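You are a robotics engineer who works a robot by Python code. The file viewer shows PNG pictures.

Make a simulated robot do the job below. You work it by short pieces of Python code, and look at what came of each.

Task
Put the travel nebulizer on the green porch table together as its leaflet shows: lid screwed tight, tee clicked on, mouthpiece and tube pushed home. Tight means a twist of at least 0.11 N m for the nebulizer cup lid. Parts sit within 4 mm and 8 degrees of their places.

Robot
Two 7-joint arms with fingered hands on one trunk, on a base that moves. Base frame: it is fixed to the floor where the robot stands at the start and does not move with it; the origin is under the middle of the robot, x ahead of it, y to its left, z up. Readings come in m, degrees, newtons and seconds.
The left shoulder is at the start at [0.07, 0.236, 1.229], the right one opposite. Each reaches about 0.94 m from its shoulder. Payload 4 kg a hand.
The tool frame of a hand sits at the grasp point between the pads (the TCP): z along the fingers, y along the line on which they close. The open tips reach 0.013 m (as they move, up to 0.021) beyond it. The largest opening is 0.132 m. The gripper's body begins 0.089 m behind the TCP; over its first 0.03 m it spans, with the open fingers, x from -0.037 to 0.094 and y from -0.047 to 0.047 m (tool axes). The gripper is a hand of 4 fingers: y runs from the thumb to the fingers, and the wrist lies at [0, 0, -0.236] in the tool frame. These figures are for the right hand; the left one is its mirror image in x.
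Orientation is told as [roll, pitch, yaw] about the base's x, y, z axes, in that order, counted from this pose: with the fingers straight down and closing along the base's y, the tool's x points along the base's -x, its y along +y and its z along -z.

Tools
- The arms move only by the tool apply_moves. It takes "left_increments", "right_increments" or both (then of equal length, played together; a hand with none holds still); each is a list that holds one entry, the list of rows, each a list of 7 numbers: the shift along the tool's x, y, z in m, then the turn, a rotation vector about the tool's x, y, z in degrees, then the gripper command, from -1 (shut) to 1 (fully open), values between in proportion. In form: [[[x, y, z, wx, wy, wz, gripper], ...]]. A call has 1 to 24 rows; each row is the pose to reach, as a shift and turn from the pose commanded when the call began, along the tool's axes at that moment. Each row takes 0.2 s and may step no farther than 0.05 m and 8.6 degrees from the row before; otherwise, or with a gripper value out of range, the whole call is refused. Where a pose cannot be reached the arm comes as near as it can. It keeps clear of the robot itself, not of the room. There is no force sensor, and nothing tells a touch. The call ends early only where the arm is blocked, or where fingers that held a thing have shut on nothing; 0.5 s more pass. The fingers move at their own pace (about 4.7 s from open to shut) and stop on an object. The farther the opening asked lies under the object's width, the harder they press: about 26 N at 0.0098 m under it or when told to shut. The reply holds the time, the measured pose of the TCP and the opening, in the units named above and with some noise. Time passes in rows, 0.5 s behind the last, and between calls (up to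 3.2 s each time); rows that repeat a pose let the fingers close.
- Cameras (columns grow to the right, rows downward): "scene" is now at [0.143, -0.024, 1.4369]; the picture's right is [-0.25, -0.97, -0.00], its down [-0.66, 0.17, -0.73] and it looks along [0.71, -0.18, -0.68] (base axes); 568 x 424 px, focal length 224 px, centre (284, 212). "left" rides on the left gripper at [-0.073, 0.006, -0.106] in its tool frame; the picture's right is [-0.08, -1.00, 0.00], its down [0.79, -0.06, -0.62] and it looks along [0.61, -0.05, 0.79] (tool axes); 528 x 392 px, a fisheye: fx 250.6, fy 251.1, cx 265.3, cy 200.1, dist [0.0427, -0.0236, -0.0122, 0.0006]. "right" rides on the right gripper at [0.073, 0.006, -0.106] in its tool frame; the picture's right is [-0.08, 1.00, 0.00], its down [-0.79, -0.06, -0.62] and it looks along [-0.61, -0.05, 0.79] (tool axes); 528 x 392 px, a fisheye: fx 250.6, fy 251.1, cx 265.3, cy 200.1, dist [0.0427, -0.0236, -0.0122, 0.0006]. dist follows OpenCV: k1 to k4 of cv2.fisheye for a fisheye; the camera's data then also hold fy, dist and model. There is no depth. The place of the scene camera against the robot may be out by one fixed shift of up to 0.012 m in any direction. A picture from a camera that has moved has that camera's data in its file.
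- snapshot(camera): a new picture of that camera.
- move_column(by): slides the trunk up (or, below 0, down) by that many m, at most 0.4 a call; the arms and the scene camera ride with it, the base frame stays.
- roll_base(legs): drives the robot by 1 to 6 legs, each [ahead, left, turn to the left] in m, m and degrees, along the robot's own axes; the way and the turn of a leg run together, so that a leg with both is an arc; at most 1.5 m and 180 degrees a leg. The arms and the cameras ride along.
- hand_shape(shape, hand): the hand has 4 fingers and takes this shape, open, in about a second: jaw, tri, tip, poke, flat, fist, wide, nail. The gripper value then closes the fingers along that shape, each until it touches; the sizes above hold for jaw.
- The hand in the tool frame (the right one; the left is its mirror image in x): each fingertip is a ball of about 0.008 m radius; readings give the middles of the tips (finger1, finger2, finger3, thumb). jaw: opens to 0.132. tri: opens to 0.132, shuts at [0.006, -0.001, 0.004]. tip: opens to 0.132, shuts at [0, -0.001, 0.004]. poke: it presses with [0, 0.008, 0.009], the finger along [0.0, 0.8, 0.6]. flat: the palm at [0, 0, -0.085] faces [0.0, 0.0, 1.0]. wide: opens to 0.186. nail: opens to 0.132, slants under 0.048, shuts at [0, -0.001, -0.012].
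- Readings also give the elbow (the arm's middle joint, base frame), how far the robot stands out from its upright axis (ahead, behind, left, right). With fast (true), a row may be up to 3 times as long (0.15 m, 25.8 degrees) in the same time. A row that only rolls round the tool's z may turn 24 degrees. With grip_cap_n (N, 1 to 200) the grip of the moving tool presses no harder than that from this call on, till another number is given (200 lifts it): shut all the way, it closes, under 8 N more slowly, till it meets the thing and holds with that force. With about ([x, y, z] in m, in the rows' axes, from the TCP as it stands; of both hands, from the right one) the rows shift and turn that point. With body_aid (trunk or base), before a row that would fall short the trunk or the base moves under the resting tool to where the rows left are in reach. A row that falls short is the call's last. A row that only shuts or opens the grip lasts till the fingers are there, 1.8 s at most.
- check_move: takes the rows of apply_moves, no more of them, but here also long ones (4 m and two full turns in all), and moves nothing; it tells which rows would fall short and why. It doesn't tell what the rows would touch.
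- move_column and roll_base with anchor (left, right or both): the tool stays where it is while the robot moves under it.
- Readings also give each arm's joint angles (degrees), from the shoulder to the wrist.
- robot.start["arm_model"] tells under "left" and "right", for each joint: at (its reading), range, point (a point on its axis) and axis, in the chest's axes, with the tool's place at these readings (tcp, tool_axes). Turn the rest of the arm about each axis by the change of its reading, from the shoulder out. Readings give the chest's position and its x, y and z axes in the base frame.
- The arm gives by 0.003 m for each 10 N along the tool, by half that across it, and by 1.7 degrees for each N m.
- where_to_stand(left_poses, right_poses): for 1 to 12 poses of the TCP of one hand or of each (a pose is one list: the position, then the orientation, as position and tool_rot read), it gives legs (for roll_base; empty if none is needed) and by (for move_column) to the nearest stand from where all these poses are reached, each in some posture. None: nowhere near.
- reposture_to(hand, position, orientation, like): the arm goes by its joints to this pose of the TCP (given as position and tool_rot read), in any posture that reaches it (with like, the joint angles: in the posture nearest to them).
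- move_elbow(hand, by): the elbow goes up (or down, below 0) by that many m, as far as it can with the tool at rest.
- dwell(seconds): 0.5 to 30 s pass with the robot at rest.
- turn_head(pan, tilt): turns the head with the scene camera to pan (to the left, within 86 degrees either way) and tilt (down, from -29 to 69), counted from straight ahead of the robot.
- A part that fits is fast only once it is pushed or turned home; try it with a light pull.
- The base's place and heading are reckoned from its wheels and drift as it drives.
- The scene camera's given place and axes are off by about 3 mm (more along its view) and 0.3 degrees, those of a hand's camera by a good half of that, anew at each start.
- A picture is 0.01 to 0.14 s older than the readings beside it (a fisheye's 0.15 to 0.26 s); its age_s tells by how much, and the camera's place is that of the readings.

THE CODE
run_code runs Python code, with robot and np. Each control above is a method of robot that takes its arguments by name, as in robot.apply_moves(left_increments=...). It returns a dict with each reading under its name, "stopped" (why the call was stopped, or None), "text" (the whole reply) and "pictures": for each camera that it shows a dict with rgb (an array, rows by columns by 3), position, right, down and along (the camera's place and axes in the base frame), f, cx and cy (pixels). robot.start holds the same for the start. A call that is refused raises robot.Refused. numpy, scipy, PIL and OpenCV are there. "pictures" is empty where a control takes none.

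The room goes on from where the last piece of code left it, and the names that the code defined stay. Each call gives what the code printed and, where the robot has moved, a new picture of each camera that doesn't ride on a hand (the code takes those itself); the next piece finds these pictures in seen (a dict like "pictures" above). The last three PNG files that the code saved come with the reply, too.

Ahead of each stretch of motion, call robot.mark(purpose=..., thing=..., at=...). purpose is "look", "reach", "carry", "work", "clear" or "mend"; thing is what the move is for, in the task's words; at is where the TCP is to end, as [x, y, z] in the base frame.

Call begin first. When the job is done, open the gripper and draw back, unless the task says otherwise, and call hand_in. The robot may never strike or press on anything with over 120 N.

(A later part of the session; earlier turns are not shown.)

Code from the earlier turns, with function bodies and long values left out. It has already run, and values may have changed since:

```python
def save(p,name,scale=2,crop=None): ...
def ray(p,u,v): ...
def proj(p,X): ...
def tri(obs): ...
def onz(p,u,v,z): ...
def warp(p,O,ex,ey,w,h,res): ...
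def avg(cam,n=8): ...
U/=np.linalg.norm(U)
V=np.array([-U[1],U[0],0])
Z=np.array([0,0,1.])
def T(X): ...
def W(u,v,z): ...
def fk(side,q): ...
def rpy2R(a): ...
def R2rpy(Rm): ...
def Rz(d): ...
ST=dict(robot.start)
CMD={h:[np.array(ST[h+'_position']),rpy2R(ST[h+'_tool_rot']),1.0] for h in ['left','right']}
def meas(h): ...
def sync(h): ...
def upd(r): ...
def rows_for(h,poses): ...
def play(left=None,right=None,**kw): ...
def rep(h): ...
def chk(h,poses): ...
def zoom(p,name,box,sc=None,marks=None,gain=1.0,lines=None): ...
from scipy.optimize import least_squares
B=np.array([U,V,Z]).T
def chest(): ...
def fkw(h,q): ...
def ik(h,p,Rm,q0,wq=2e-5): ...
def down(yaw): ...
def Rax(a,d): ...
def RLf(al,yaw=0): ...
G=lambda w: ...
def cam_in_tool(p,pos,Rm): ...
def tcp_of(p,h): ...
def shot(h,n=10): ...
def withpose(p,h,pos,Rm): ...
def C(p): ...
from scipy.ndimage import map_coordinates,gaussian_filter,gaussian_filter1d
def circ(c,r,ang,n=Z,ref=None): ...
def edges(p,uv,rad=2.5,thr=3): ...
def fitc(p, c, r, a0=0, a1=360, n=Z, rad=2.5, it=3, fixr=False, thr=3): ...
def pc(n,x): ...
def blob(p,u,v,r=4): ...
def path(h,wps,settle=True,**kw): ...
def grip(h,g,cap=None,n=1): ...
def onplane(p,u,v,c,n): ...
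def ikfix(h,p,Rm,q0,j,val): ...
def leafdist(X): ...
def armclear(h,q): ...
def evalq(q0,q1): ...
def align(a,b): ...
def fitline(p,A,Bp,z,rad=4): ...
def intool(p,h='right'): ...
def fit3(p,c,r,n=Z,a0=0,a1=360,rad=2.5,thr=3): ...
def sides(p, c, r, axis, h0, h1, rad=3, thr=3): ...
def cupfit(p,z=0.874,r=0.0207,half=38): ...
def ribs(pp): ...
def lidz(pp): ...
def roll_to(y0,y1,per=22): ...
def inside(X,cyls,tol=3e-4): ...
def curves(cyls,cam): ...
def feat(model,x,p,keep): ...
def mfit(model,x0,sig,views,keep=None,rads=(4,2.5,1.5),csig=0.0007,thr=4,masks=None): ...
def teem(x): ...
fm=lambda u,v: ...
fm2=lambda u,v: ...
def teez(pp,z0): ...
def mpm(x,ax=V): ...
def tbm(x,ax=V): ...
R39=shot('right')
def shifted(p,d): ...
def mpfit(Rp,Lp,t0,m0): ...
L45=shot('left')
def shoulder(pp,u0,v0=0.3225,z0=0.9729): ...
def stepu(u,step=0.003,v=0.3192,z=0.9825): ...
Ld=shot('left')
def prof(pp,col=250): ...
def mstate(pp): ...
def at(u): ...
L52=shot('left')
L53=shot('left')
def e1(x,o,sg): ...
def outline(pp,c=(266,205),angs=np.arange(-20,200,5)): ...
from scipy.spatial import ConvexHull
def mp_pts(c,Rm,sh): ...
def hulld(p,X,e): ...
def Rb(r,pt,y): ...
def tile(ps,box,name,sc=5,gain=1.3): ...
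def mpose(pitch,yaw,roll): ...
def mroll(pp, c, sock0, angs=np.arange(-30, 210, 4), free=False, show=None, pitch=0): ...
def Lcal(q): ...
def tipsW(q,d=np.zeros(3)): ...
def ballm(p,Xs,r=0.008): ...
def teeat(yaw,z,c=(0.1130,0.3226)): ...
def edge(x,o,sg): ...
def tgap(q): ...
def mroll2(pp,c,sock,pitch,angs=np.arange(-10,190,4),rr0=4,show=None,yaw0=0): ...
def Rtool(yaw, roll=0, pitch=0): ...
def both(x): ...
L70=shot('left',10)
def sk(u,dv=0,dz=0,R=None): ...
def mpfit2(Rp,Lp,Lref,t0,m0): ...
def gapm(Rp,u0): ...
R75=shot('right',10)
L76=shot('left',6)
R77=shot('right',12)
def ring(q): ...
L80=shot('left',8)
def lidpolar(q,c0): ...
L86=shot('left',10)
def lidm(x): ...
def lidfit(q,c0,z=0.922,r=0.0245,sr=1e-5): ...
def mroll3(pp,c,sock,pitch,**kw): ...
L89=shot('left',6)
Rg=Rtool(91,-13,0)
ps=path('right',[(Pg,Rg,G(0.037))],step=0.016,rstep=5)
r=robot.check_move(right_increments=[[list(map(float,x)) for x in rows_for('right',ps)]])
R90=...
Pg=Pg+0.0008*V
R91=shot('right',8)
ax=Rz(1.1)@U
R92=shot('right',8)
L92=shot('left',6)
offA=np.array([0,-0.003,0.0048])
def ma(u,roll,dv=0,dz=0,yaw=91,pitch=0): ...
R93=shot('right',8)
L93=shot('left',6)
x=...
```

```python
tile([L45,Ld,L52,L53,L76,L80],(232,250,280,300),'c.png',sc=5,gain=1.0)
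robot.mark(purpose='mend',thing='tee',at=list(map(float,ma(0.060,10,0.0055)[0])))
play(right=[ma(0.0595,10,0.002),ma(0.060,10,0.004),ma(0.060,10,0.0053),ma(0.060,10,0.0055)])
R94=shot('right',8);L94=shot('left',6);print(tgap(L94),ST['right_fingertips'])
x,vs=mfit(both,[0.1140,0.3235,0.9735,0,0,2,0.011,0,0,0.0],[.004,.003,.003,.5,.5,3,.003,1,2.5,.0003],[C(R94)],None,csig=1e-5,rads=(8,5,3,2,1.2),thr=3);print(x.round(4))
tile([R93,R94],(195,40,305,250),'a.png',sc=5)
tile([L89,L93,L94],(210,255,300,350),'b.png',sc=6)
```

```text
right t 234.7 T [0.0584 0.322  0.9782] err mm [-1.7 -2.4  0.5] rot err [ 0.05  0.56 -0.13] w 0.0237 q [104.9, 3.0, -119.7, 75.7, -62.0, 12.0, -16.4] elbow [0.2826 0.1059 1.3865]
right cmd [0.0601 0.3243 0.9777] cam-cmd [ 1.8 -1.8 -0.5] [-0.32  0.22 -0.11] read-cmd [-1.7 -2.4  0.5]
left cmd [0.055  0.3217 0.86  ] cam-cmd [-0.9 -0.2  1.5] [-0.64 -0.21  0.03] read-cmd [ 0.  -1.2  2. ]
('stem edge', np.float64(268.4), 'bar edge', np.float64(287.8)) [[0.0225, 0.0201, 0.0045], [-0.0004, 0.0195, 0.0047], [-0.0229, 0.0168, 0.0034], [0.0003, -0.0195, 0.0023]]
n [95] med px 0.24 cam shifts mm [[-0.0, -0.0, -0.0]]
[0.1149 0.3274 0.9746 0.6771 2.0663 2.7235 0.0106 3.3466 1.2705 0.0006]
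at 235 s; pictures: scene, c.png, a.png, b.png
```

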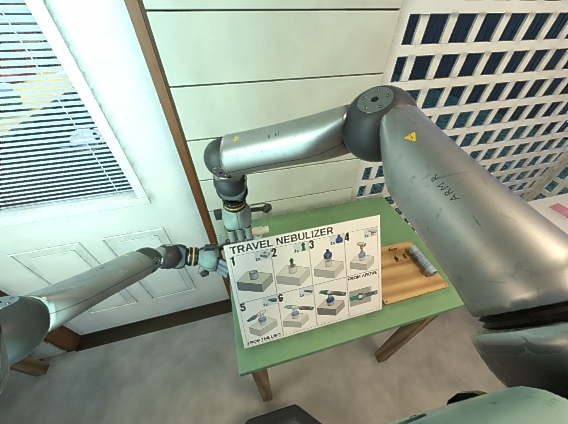

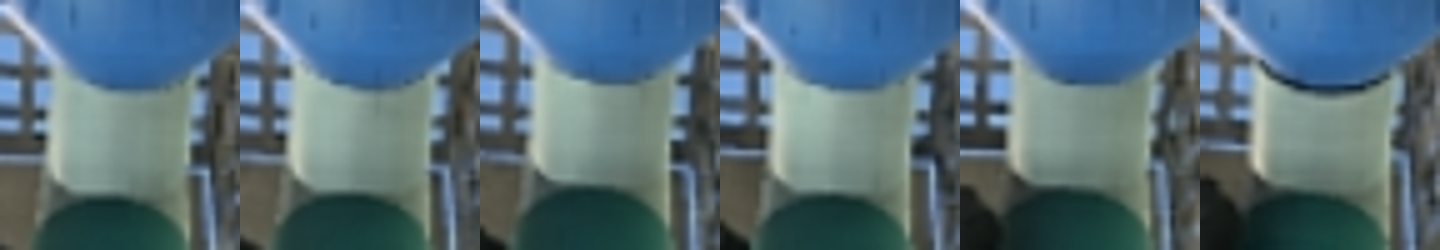

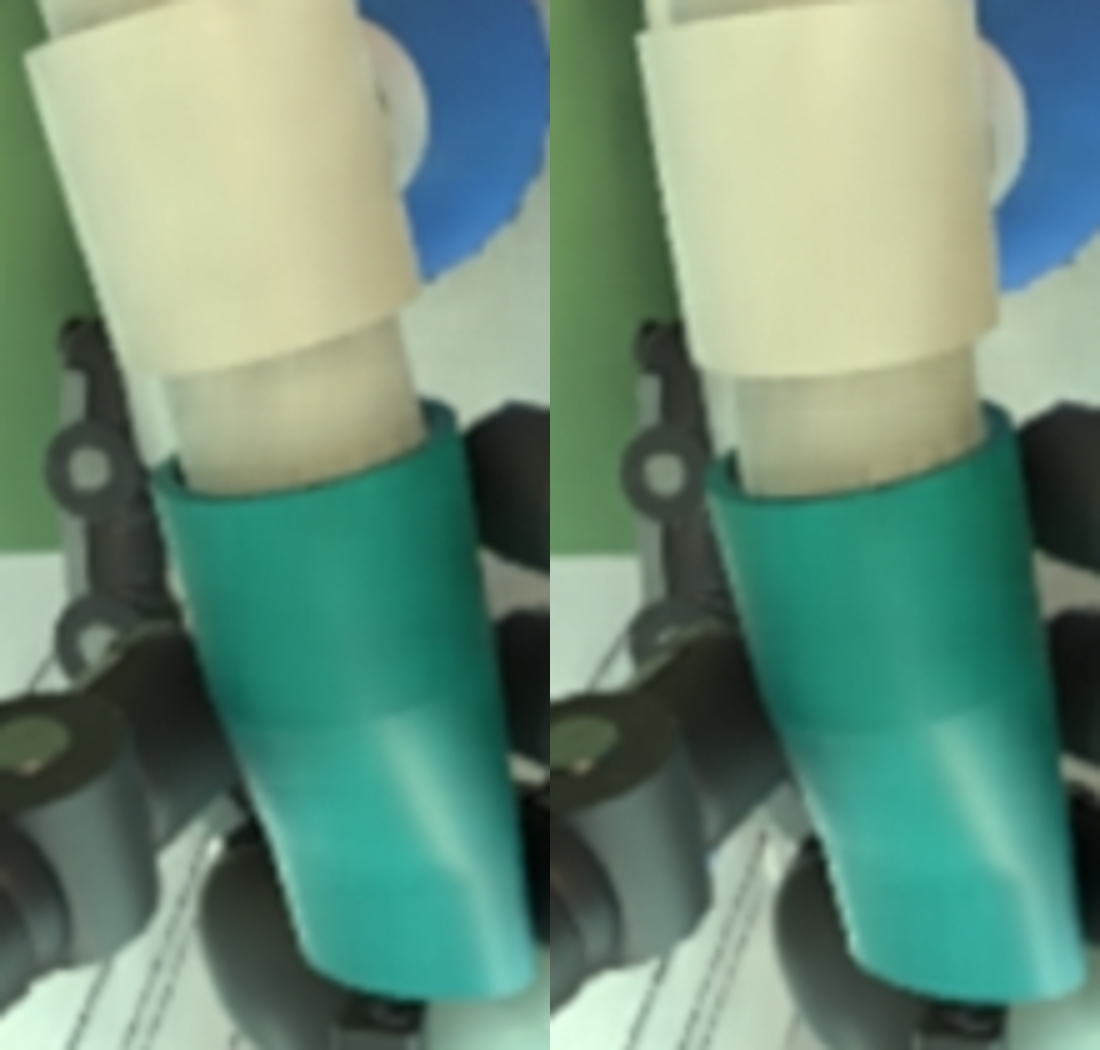

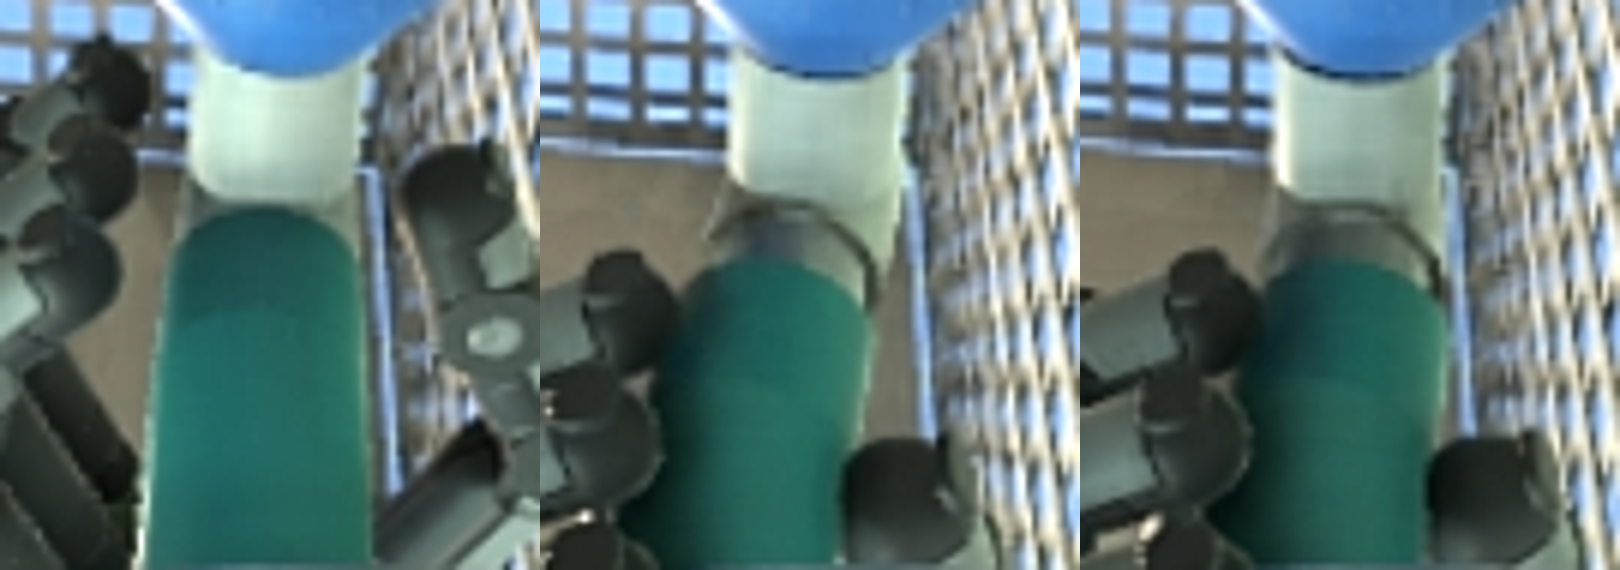

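```python
P0,R0=CMD['right'][0].copy(),CMD['right'][1].copy();ax=Rz(3)@U
x,vs=mfit(lambda x:mpm(x,-U),[0.099,0.3265,0.975,0,2,7,0.0144,0.022],[.004,.003,.003,.01,1,3,1e-5,1e-5],[withpose(R94,'right',W(0.07,0.32,0.98),down(90))],[0,1,2],csig=1e-5,rads=(6,3,1.5),masks=[lambda u,v:(v>128)]);print(x)
r=mroll3(R94,(278,222),x[:3]-[0.07,0.32,0.98],3,yaw0=7,show='c.png')
Rn=Rtool(91.2-r[0],12,-2)
robot.mark(purpose='mend',thing='mouthpiece',at=list(map(float,P0-0.028*ax)))
play(right=[(P0-d*ax,R0,-1) for d in (0.004,0.010,0.017)]+[(P0-0.024*ax,Rtool(91.2-r[0]/2,11,-1),-1),(P0-0.0275*ax,Rn,-1),(P0-0.028*ax,Rn,-1)])
R95=shot('right',10);L95=shot('left',10);print(tgap(L95),ST['right_fingertips'])
tile([R94,R95],(195,20,315,260),'a.png',sc=4)
tile([L70,L95],(210,255,300,350),'b.png',sc=7)
```

```text
n [20] med px 0.58 cam shifts mm [[0.0, -0.0, -0.0]]
[ 0.0967  0.33    0.9784 -0.      2.1735  9.0319  0.0144  0.022 ]
yaw,roll,L,a,b [77.7502 34.8917  0.0347  0.0143  0.0074] 73.3
Traceback (most recent call last):
  File "code138", line 6, in <module>
    play(right=[(P0-d*ax,R0,-1) for d in (0.004,0.010,0.017)]+[(P0-0.024*ax,Rtool(91.2-r[0]/2,11,-1),-1),(P0-0.0275*ax,Rn,-1),(P0-0.028*ax,Rn,-1)])
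    ~~~~^^^^^^^^^^^^^^^^^^^^^^^^^^^^^^^^^^^^^^^^^^^^^^^^^^^^^^^^^^^^^^^^^^^^^^^^^^^^^^^^^^^^^^^^^^^^^^^^^^^^^^^^^^^^^^^^^^^^^^^^^^^^^^^^^^^^^^^^^^^
  File "code6", line 45, in play
    r=upd(robot.apply_moves(**a,**kw))
          ~~~~~~~~~~~~~~~~~^^^^^^^^^^
Refused: row 4 steps farther than a row can; nothing moved
at 235 s; pictures: scene, c.png
```

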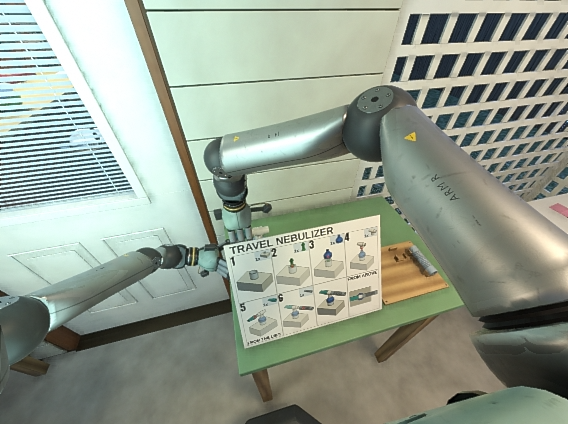

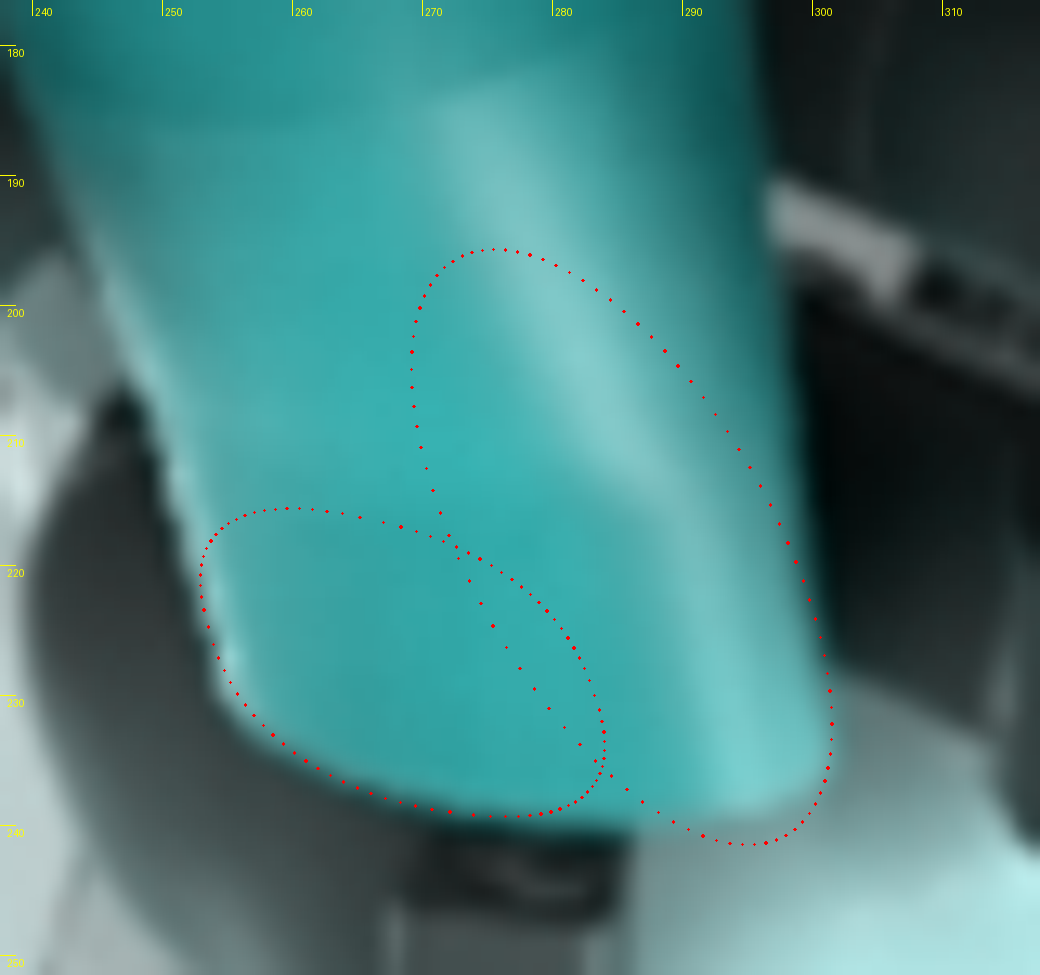

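```python
def inhand(pp,x0,show=None,ring=False):
    # joint fit of the mouthpiece in the tool frame (x ahead, y to the thumb, z up): socket, pitch, yaw, roll
    p=withpose(pp,'right',W(0.07,0.32,0.98),down(90));a=pp['rgb'].astype(float);g=a[...,1]-a[...,0];o=np.array([0.07,0.32,0.98])
    t=np.linspace(0,2*np.pi,90,endpoint=False);r0=np.c_[np.zeros(90),0.0144*np.cos(t),0.0144*np.sin(t)]
    def pts(y):
        c=W(*(o+y[:3]));Rm=mpose(*y[3:6]);return np.vstack([mp_pts(c,Rm,(0.0612,0.0144,0.008,2.4)),c+r0@Rm.T])
    y=np.array(x0,float);sig=np.array([.003,.003,.002,2,3,10])
    for rad in (5,3,1.5):
        uv=proj(p,pts(y));h=ConvexHull(uv);v=uv[np.r_[h.vertices,h.vertices[0]]];s=np.r_[0,np.cumsum(np.linalg.norm(np.diff(v,axis=0),axis=1))];q=np.arange(0,s[-1],2.);c=np.c_[np.interp(q,s,v[:,0]),np.interp(q,s,v[:,1])]
        tn=np.gradient(c,axis=0);n=np.c_[tn[:,1],-tn[:,0]];n/=np.linalg.norm(n,axis=1)[:,None];n*=np.sign(((c-c.mean(0))*n).sum(1))[:,None]
        ss=np.arange(-rad-2,rad+2.01,.1);xy=c[:,None]+ss[None,:,None]*n[:,None];d=gaussian_filter1d(map_coordinates(g,[xy[...,1],xy[...,0]],order=1),6,axis=1,order=1)[:,20:-20];i=d.argmin(1)
        ok=(i>0)&(i<d.shape[1]-1)&(d.min(1)<-1.2)&(ring|(c[:,1]>uv[180:,1].mean()+4));e=(c+ss[20+i][:,None]*n)[ok]
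        top=uv[180+12:180+34];xy=top[:,None]+ss[None,:,None]*np.array([0,1.]);d=gaussian_filter1d(map_coordinates(g,[xy[...,1],xy[...,0]],order=1),6,axis=1,order=1)[:,20:-20];et=top+np.c_[np.zeros(len(top)),ss[20+d.argmax(1)]]
        def f(z):
            X=pts(z);u2=proj(p,X[180+8:180+38]);k=np.argsort(u2[:,0])
            return np.r_[hulld(p,X,e)/0.5,(np.interp(et[:,0],u2[k,0],u2[k,1])-et[:,1])/0.7,(z-np.array(x0))/sig]
        s_=least_squares(f,y,x_scale=sig,loss='soft_l1');y=s_.x
    print('sock',y[:3].round(4),'pitch,yaw,roll',y[3:].round(1),'n',len(e),'cost',round(s_.cost,1))
    if show: zoom(p,show,(210,110,315,250),gain=1.3,marks=pts(y))
    return y
inhand(R39,[0.032,0.0039,-0.007,0,0,0]);inhand(R77,[0.027,0.0032,-0.0047,0,0,-9]);inhand(R75,[0.0275,0.0032,-0.0047,2,0,-8])
y=inhand(R94,[0.029,0.0055,-0.004,3,6.5,-12],show='a.png')
```

```text
sock [ 0.0337  0.008  -0.0073] pitch,yaw,roll [-4.6 24.8  3.2] n 0 cost 19.8
sock [ 0.0276  0.0047 -0.0054] pitch,yaw,roll [ 1.3 -1.  -9.3] n 0 cost 18.0
sock [ 0.0295  0.0014 -0.0039] pitch,yaw,roll [ 2.6  2.3 -8.3] n 0 cost 15.0
sock [ 0.0301  0.0034 -0.0029] pitch,yaw,roll [  2.9   7.  -11.4] n 0 cost 12.7
at 235 s; pictures: a.png
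```

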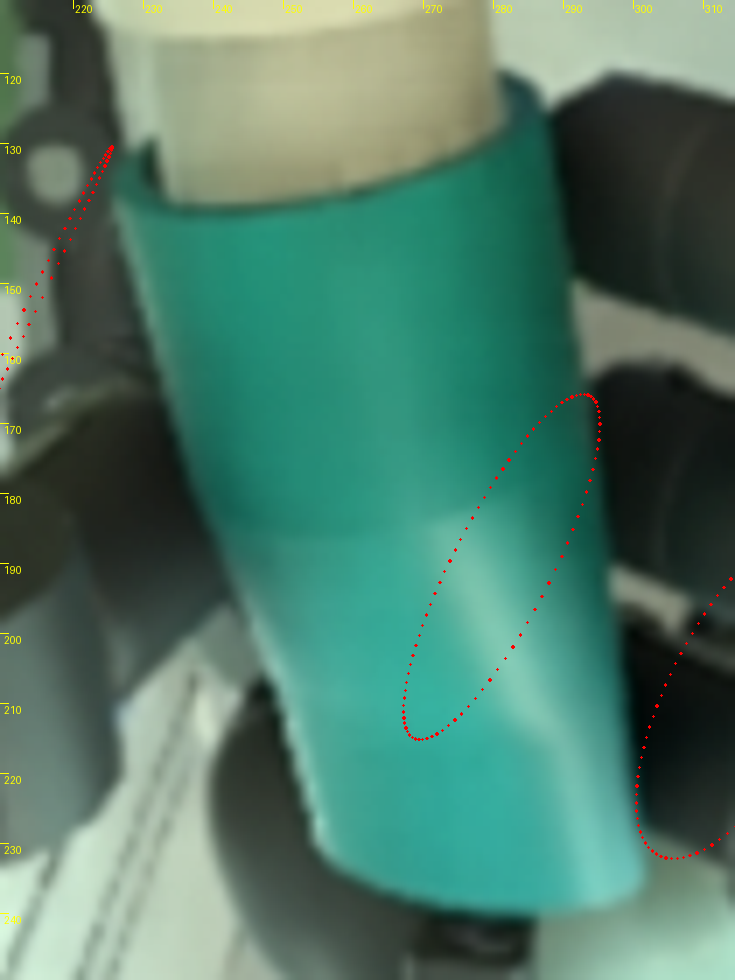

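```python
R0=np.diag([-1.,1,-1]);print((B.T@down(90)).round(3), np.abs(Rtool(91,10,0)-CMD['right'][1]).max())
inhand(R39,[0.032,0.0039,-0.007,0,0,0]);inhand(R77,[0.027,0.0032,-0.0047,0,0,-9]);inhand(R75,[0.0275,0.0032,-0.0047,2,0,-8])
y=inhand(R94,[0.029,0.0055,-0.004,3,6.5,-12],show='a.png')
```

```text
[[ 1.  0.  0.]
 [-0. -1.  0.]
 [ 0.  0. -1.]] 0.0
sock [ 0.0314  0.0046 -0.0092] pitch,yaw,roll [-0.1  0.6 -0.3] n 103 cost 12.1
sock [ 0.0255  0.0038 -0.0058] pitch,yaw,roll [  0.6   1.4 -11.3] n 68 cost 8.5
sock [ 0.0272  0.0035 -0.0054] pitch,yaw,roll [  2.1   1.  -10.5] n 66 cost 6.1
sock [ 0.0295  0.0025 -0.0035] pitch,yaw,roll [  5.    6.3 -29. ] n 57 cost 25.2
at 235 s; pictures: a.png
```

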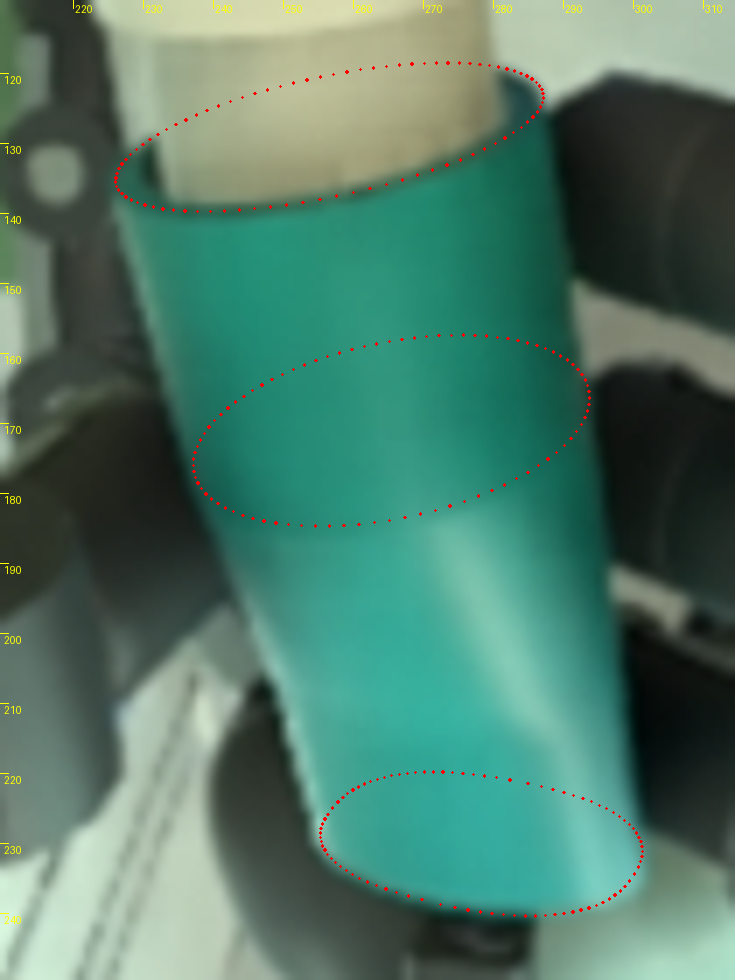

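```python
st=np.array([0.0295,-0.0025,0.0035]);S0=CMD['right'][0]+CMD['right'][1]@st;ax=Rz(2)@U
ps=[]
for f in (0.2,0.45,0.7,0.9,1.0):
    R=Rtool(91-4.5*f,10+4*f,-4*f);ps.append((S0+0.007*f*ax-0.0008*f*Z-R@st,R,-1))
robot.mark(purpose='mend',thing='mouthpiece',at=list(map(float,ps[-1][0])))
play(right=ps)
R95=shot('right',6)
play(right=[(ps[-1][0],ps[-1][1],G(0.040))])
R96=shot('right',10);L96=shot('left',8);print(tgap(L96))
x,vs=mfit(both,[0.1140,0.3255,0.9735,0,0,2,0.004,0,0,0.0],[.004,.003,.003,.5,.5,3,.003,1,2.5,.0003],[C(R96)],None,csig=1e-5,rads=(8,5,3,2,1.2),thr=3);print(x.round(4))
tile([R94,R95,R96],(195,40,315,250),'a.png',sc=4)
tile([L89,L96],(210,255,300,350),'b.png',sc=6)
```

```text
right t 236.0 T [0.065  0.3249 0.975 ] err mm [-1.7 -2.2  0.3] rot err [ 0.07  0.21 -0.17] w 0.0214 q [105.0, 0.4, -120.5, 76.3, -65.1, 7.0, -9.4] elbow [0.2688 0.1067 1.3821]
right cmd [0.0667 0.3272 0.9747] cam-cmd [ 0.2 -3.2 -0.6] [-0.12  0.13 -0.03] read-cmd [-1.7 -2.2  0.3]
right t 237.4 T [0.0656 0.3251 0.9743] err mm [-1.1 -2.1 -0.4] rot err [ 0.16  0.27 -0.17] w 0.0401 q [104.9, 0.5, -120.5, 76.2, -64.9, 7.0, -9.5] elbow [0.2683 0.1074 1.3862]
right cmd [0.0667 0.3272 0.9747] cam-cmd [-0.5 -1.5 -0.3] [-0.17  0.38 -0.05] read-cmd [-1.1 -2.1 -0.4]
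left cmd [0.055  0.3217 0.86  ] cam-cmd [-0.9 -0.1  1.4] [-0.64 -0.21 -0.01] read-cmd [ 0. -1.  2.]
('stem edge', np.float64(267.45), 'bar edge', np.float64(288.1))
n [189] med px 0.28 cam shifts mm [[0.0, -0.0, -0.0]]
[0.114  0.3255 0.9747 0.3392 0.4778 0.4369 0.0017 8.4856 0.1663 0.0005]
at 237 s; pictures: scene, a.png, b.png
```

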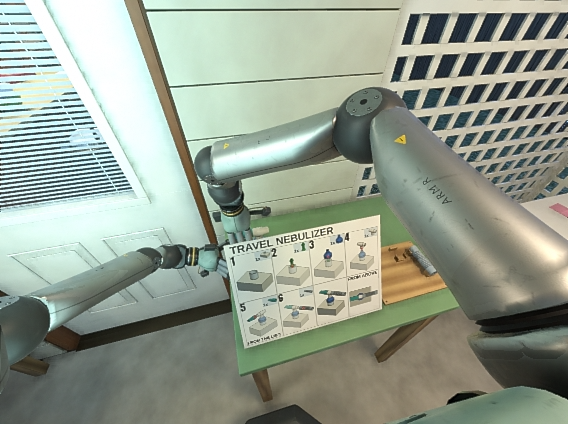

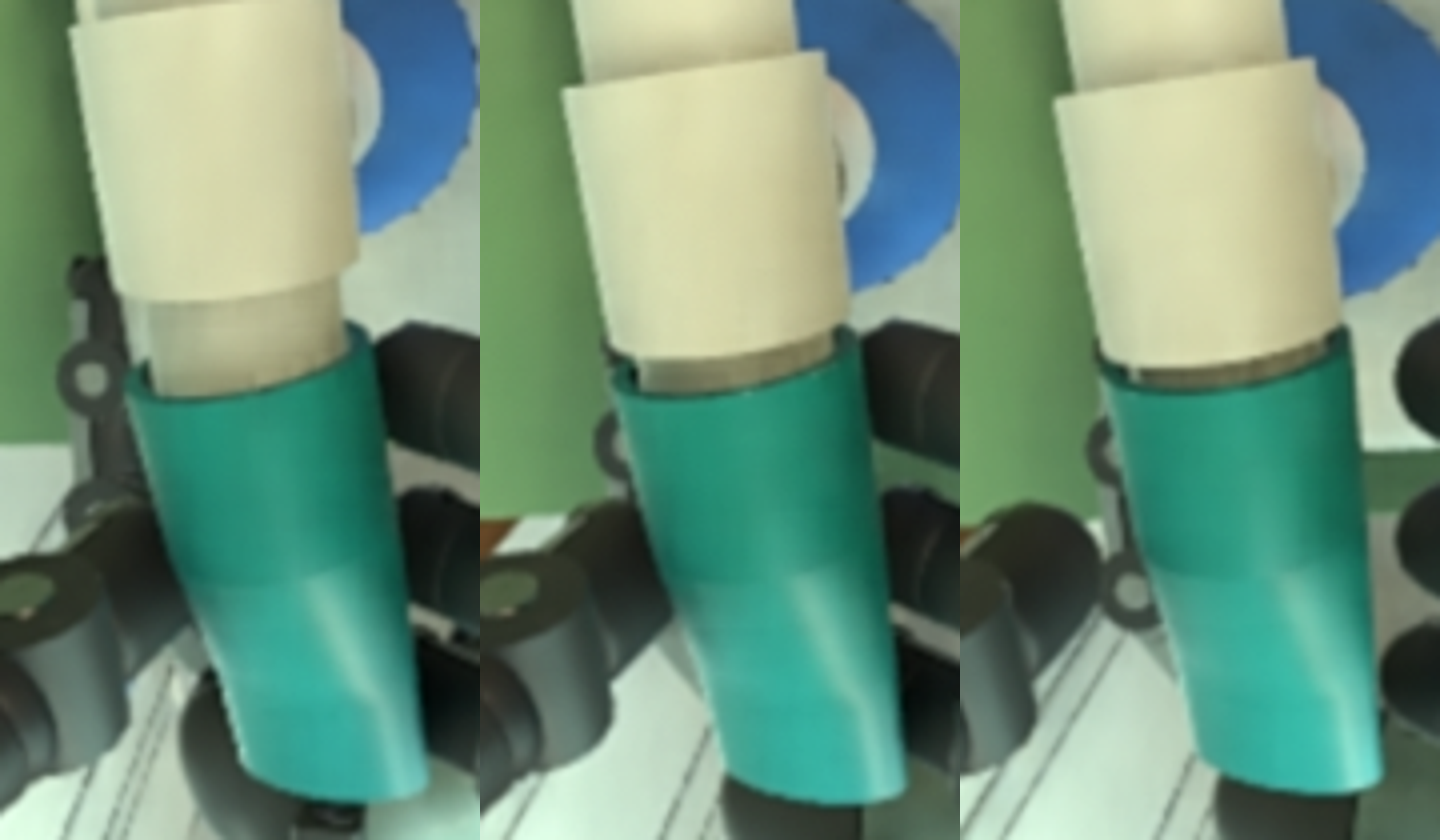

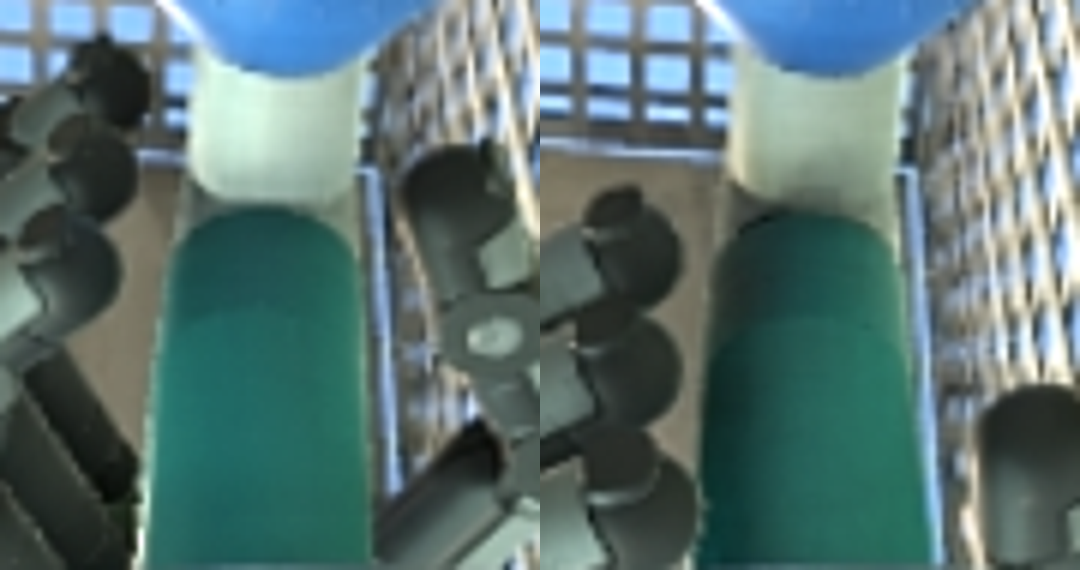

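```python
y=inhand(R96,[0.030,0.002,-0.003,3,4,-27],show='c.png')
offT=np.array([-0.0005,-0.0028,0.0055]);cT=(0.1142,0.3240)
Rt=down(90.3);Pt=teeat(90.3,0.9738,cT)[0]
robot.mark(purpose='mend',thing='tee',at=list(map(float,Pt)))
play(right=path('right',[(W(0.085,0.323,0.986),Rtool(90,8,-1),G(0.040)),(Pt,Rt,G(0.037))],step=0.014,rstep=4.5))
R97=shot('right',10);L97=shot('left',8);print(tgap(L97))
x,vs=mfit(both,[0.1142,0.324,0.9738,0,0,0.4,0.002,0,0,0.0],[.004,.002,.003,1,2,4,.002,1,1.5,.0003],[C(R97)],None,csig=1e-5,rads=(6,3,2,1.2),thr=3);print(x.round(4))
zoom(vs[0][0],'a.png',(180,70,340,290),gain=1.1,marks=np.vstack([vs[0][1],ballm(C(R97),tipsW(R97))]))
s=(W(*x[:3])-0.0163*U-R97['cmd'][0])@R97['cmd'][1]
r=mroll3(R97,(270,262),s*[1,-1,-1],-2.2)
```

```text
sock [ 0.0301  0.0004 -0.0039] pitch,yaw,roll [  3.8   3.6 -28.2] n 68 cost 14.5
right t 239.1 T [0.1139 0.3192 0.9775] err mm [-0.8 -2.  -1.8] rot err [ 0.11  0.34 -0.13] w 0.0356 q [104.5, 6.1, -121.7, 69.6, -65.9, 23.9, -25.7] elbow [0.3023 0.1081 1.3789]
right cmd [0.1147 0.3212 0.9793] cam-cmd [-0.3 -2.6 -1.2] [-0.2   0.31 -0.13] read-cmd [-0.8 -2.  -1.8]
left cmd [0.055  0.3217 0.86  ] cam-cmd [-0.9  0.   1.5] [-0.64 -0.2  -0.01] read-cmd [ 0. -1.  2.]
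('stem edge', np.float64(267.55), 'bar edge', np.float64(287.85))
n [174] med px 0.25 cam shifts mm [[0.0, -0.0, -0.0]]
[ 0.1132  0.3256  0.9748  0.5566 -0.5539 -0.1521  0.0013  6.1693  0.2017
  0.    ]
yaw,roll,L,a,b [-0.5392 -9.6687  0.0602  0.0147  0.0082] 9.5
at 239 s; pictures: scene, c.png, a.png
```

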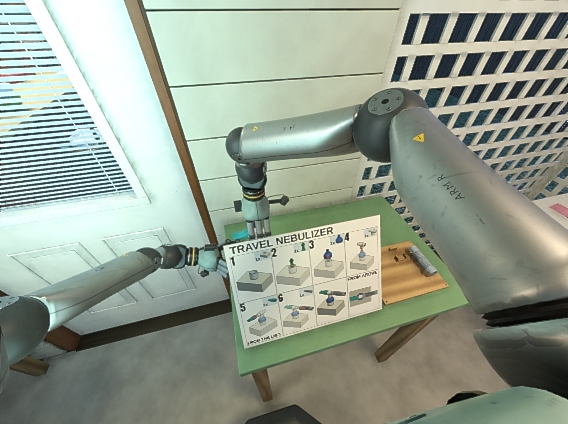

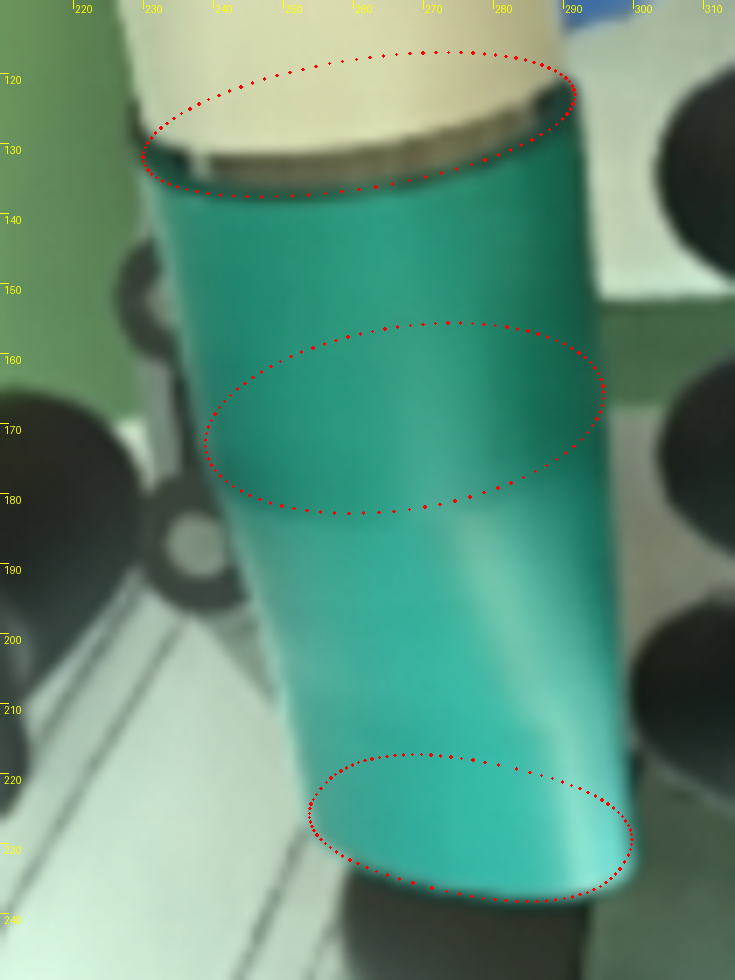

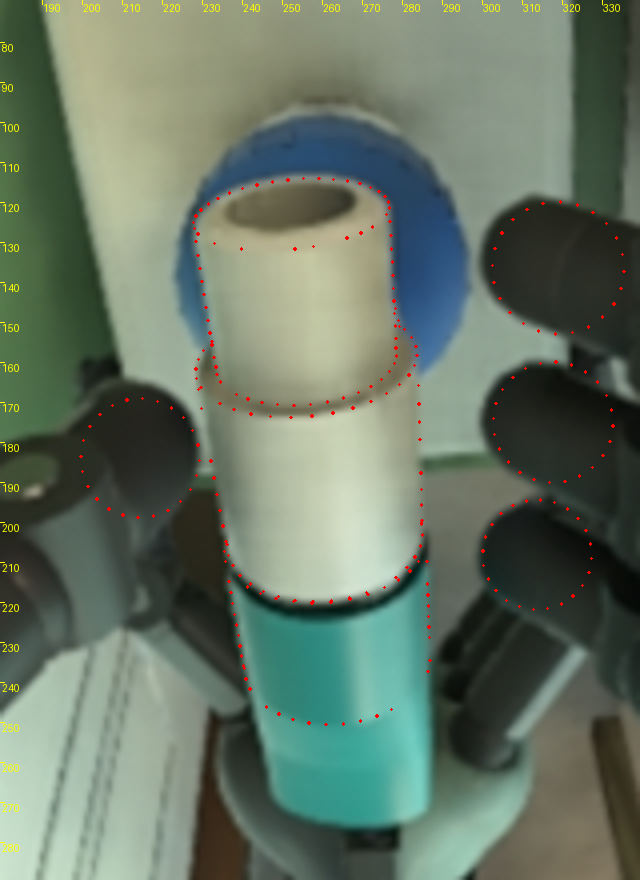

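```python
CMD['right'][0]=CMD['right'][0]+B@np.array([-0.0007,-0.0023,-0.0002])
offT=np.array([-0.0005,-0.0028,0.0052]);cT=(0.1130,0.3233)
robot.mark(purpose='mend',thing='tee',at=list(map(float,teeat(90.6,0.996,cT)[0])))
play(right=[teeat(90,0.9744,cT)[:2]+(G(0.031),)])
play(right=[teeat(90,0.9744,cT)],grip_cap_n=20)
R98=shot('right',8)
x,vs=mfit(both,[0.113,0.3233,0.9744,0,0,0.0,0.002,0,0,0.0],[.004,.002,.003,1,2,4,.002,1,1.5,.0003],[C(R98)],None,csig=1e-5,rads=(6,3,2,1.2),thr=3);print(x.round(4));lidfit(R98,(0.114,0.3225))
play(right=[teeat(90.1,0.979,cT),teeat(90.3,0.987,cT),teeat(90.6,0.9955,cT),teeat(90.6,0.996,cT)])
R99=shot('right',10);L99=shot('left',10)
x,vs=mfit(both,[0.113,0.3233,0.996,0,0,0.6,0.002,0,0,0.0],[.004,.002,.003,1,2,4,.002,1,1.5,.0003],[C(R99)],None,csig=1e-5,rads=(6,3,2,1.2),thr=3);print(x.round(4));lidfit(R99,(0.114,0.3225))
tile([R98,R99],(205,70,305,290),'a.png',sc=4)
tile([L86,L99],(210,240,300,350),'b.png',sc=8,gain=1.0)
```

```text
right t 239.7 T [0.1128 0.3214 0.9786] err mm [-0.7  0.9 -1. ] rot err [0.11 0.34 0.17] w 0.0321 q [104.4, 5.9, -121.9, 69.0, -65.9, 24.1, -25.9] elbow [0.2989 0.1077 1.3815]
right t 241.7 T [0.1125 0.3213 0.9782] err mm [-1.   0.8 -1.4] rot err [0.04 0.42 0.17] w 0.0211 q [104.4, 5.8, -121.9, 68.9, -65.9, 24.2, -26.0] elbow [0.2989 0.1077 1.3817]
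right cmd [0.1135 0.3205 0.9796] cam-cmd [ 1.  -0.1 -2.1] [-0.3   0.24  0.18] read-cmd [-1.   0.8 -1.4]
n [172] med px 0.29 cam shifts mm [[0.0, -0.0, -0.0]]
[ 0.1121  0.3234  0.9752  0.4377  0.2322 -0.2172  0.0011  6.612  -0.2714
  0.0001]
n [19] med px 0.42 cam shifts mm [[-0.0, -0.0, -0.0]]
[0.1145 0.3243 0.922  0.0245 0.016 ]
right t 243.4 T [0.1126 0.3212 1.0008] err mm [-1.   0.7 -0.4] rot err [-0.04  0.36  0.07] w 0.021 q [106.6, 6.0, -121.2, 69.4, -67.6, 25.7, -26.8] elbow [0.2999 0.1044 1.3962]
right cmd [0.1135 0.3205 1.0012] cam-cmd [ 0.8  0.8 -0.7] [-0.24  0.28  0.02] read-cmd [-1.   0.7 -0.4]
left cmd [0.055  0.3217 0.86  ] cam-cmd [-0.8  0.   1.5] [-0.64 -0.2  -0.03] read-cmd [ 0.1 -1.   2. ]
n [167] med px 0.24 cam shifts mm [[0.0, -0.0, -0.0]]
[ 0.1119  0.3234  0.9967 -0.5177  0.1388  0.4791  0.0012  6.2022 -0.6692
 -0.    ]
n [32] med px 0.46 cam shifts mm [[-0.0, -0.0, -0.0]]
[0.1159 0.3227 0.922  0.0245 0.016 ]
at 243 s; pictures: scene, a.png, b.png
```

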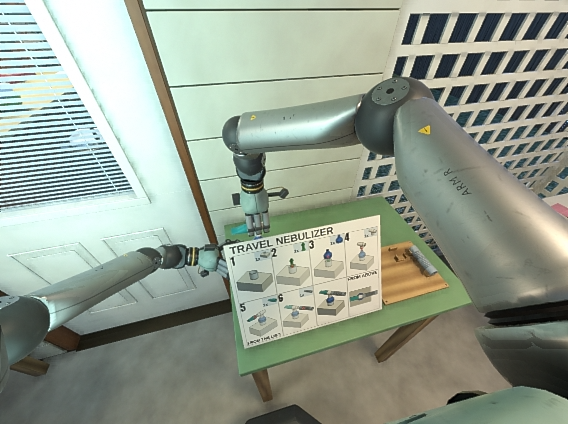

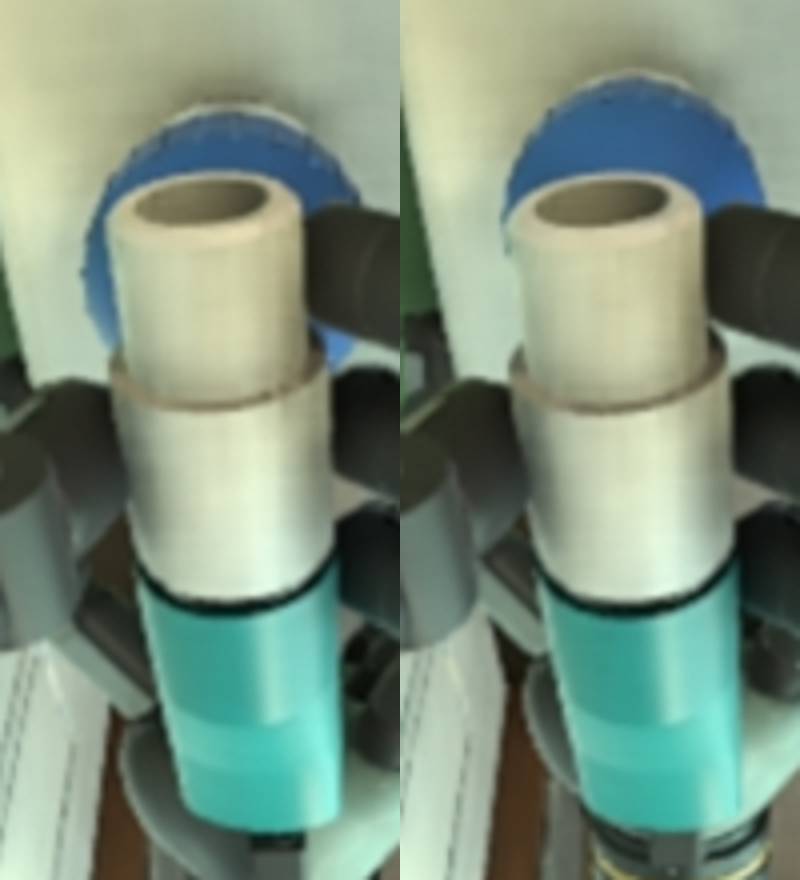

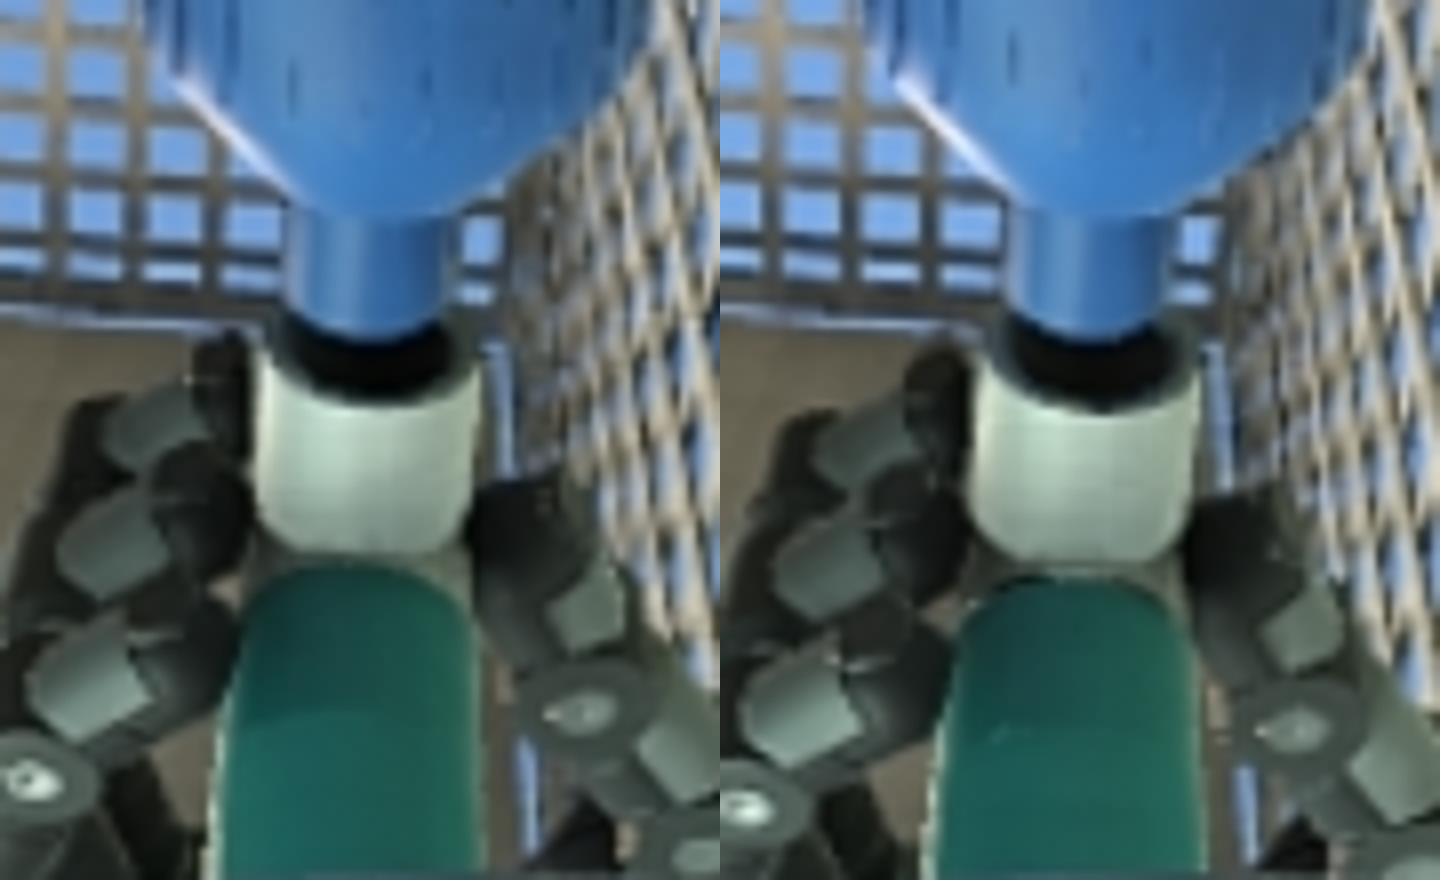

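```python
cT=(0.1145,0.3235)
robot.mark(purpose='work',thing='tee',at=list(map(float,teeat(91.1,0.967,cT)[0])))
play(right=[teeat(91.1,z,cT) for z in (0.993,0.987,0.980,0.975,0.9705,0.9675,0.967)])
L100=shot('left',6);print(tgap(L100))
play(right=[teeat(91.1,z,cT) for z in (0.9725,0.9752,0.9755)])
R101=shot('right',8);L101=shot('left',8);print(tgap(L101))
x,vs=mfit(both,[0.113,0.324,0.976,0,0,1.1,0.001,0,0,0.0],[.004,.002,.003,1,2,4,.002,1,1.5,.0003],[C(R101)],None,csig=1e-5,rads=(6,3,2,1.2),thr=3);print(x.round(4))
tile([L100,L101],(210,255,300,350),'b.png',sc=6)
```

```text
right t 244.9 T [0.1135 0.322  0.9763] err mm [-1.6  1.3  4.1] rot err [0.1  0.35 0.07] w 0.0212 q [104.1, 5.8, -121.9, 68.4, -65.9, 24.1, -27.3] elbow [0.2986 0.1096 1.377 ]
left cmd [0.055  0.3217 0.86  ] cam-cmd [-0.9 -0.1  1.5] [-0.63 -0.2  -0.04] read-cmd [ 0.  -1.   2.1]
('stem edge', np.float64(267.35), 'bar edge', np.float64(287.7))
right t 245.7 T [0.1147 0.3209 0.9781] err mm [-0.3  0.2 -2.6] rot err [-0.1   0.44  0.07] w 0.0207 q [104.3, 5.8, -121.8, 68.6, -66.2, 24.3, -27.3] elbow [0.3008 0.1091 1.3812]
right cmd [0.1151 0.3207 0.9807] cam-cmd [ 1.2 -0.3 -4. ] [-0.53  0.04  0.11] read-cmd [-0.3  0.2 -2.6]
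left cmd [0.055  0.3217 0.86  ] cam-cmd [-0.8  0.   2. ] [-0.63 -0.23 -0.05] read-cmd [ 0.1 -0.9  2.5]
('stem edge', np.float64(267.35), 'bar edge', np.float64(287.7))
n [167] med px 0.25 cam shifts mm [[-0.0, 0.0, -0.0]]
[ 0.1138  0.3236  0.977   0.5018  0.0318  0.808   0.0013  7.0813 -0.6334
  0.0002]
at 246 s; pictures: scene, b.png
```

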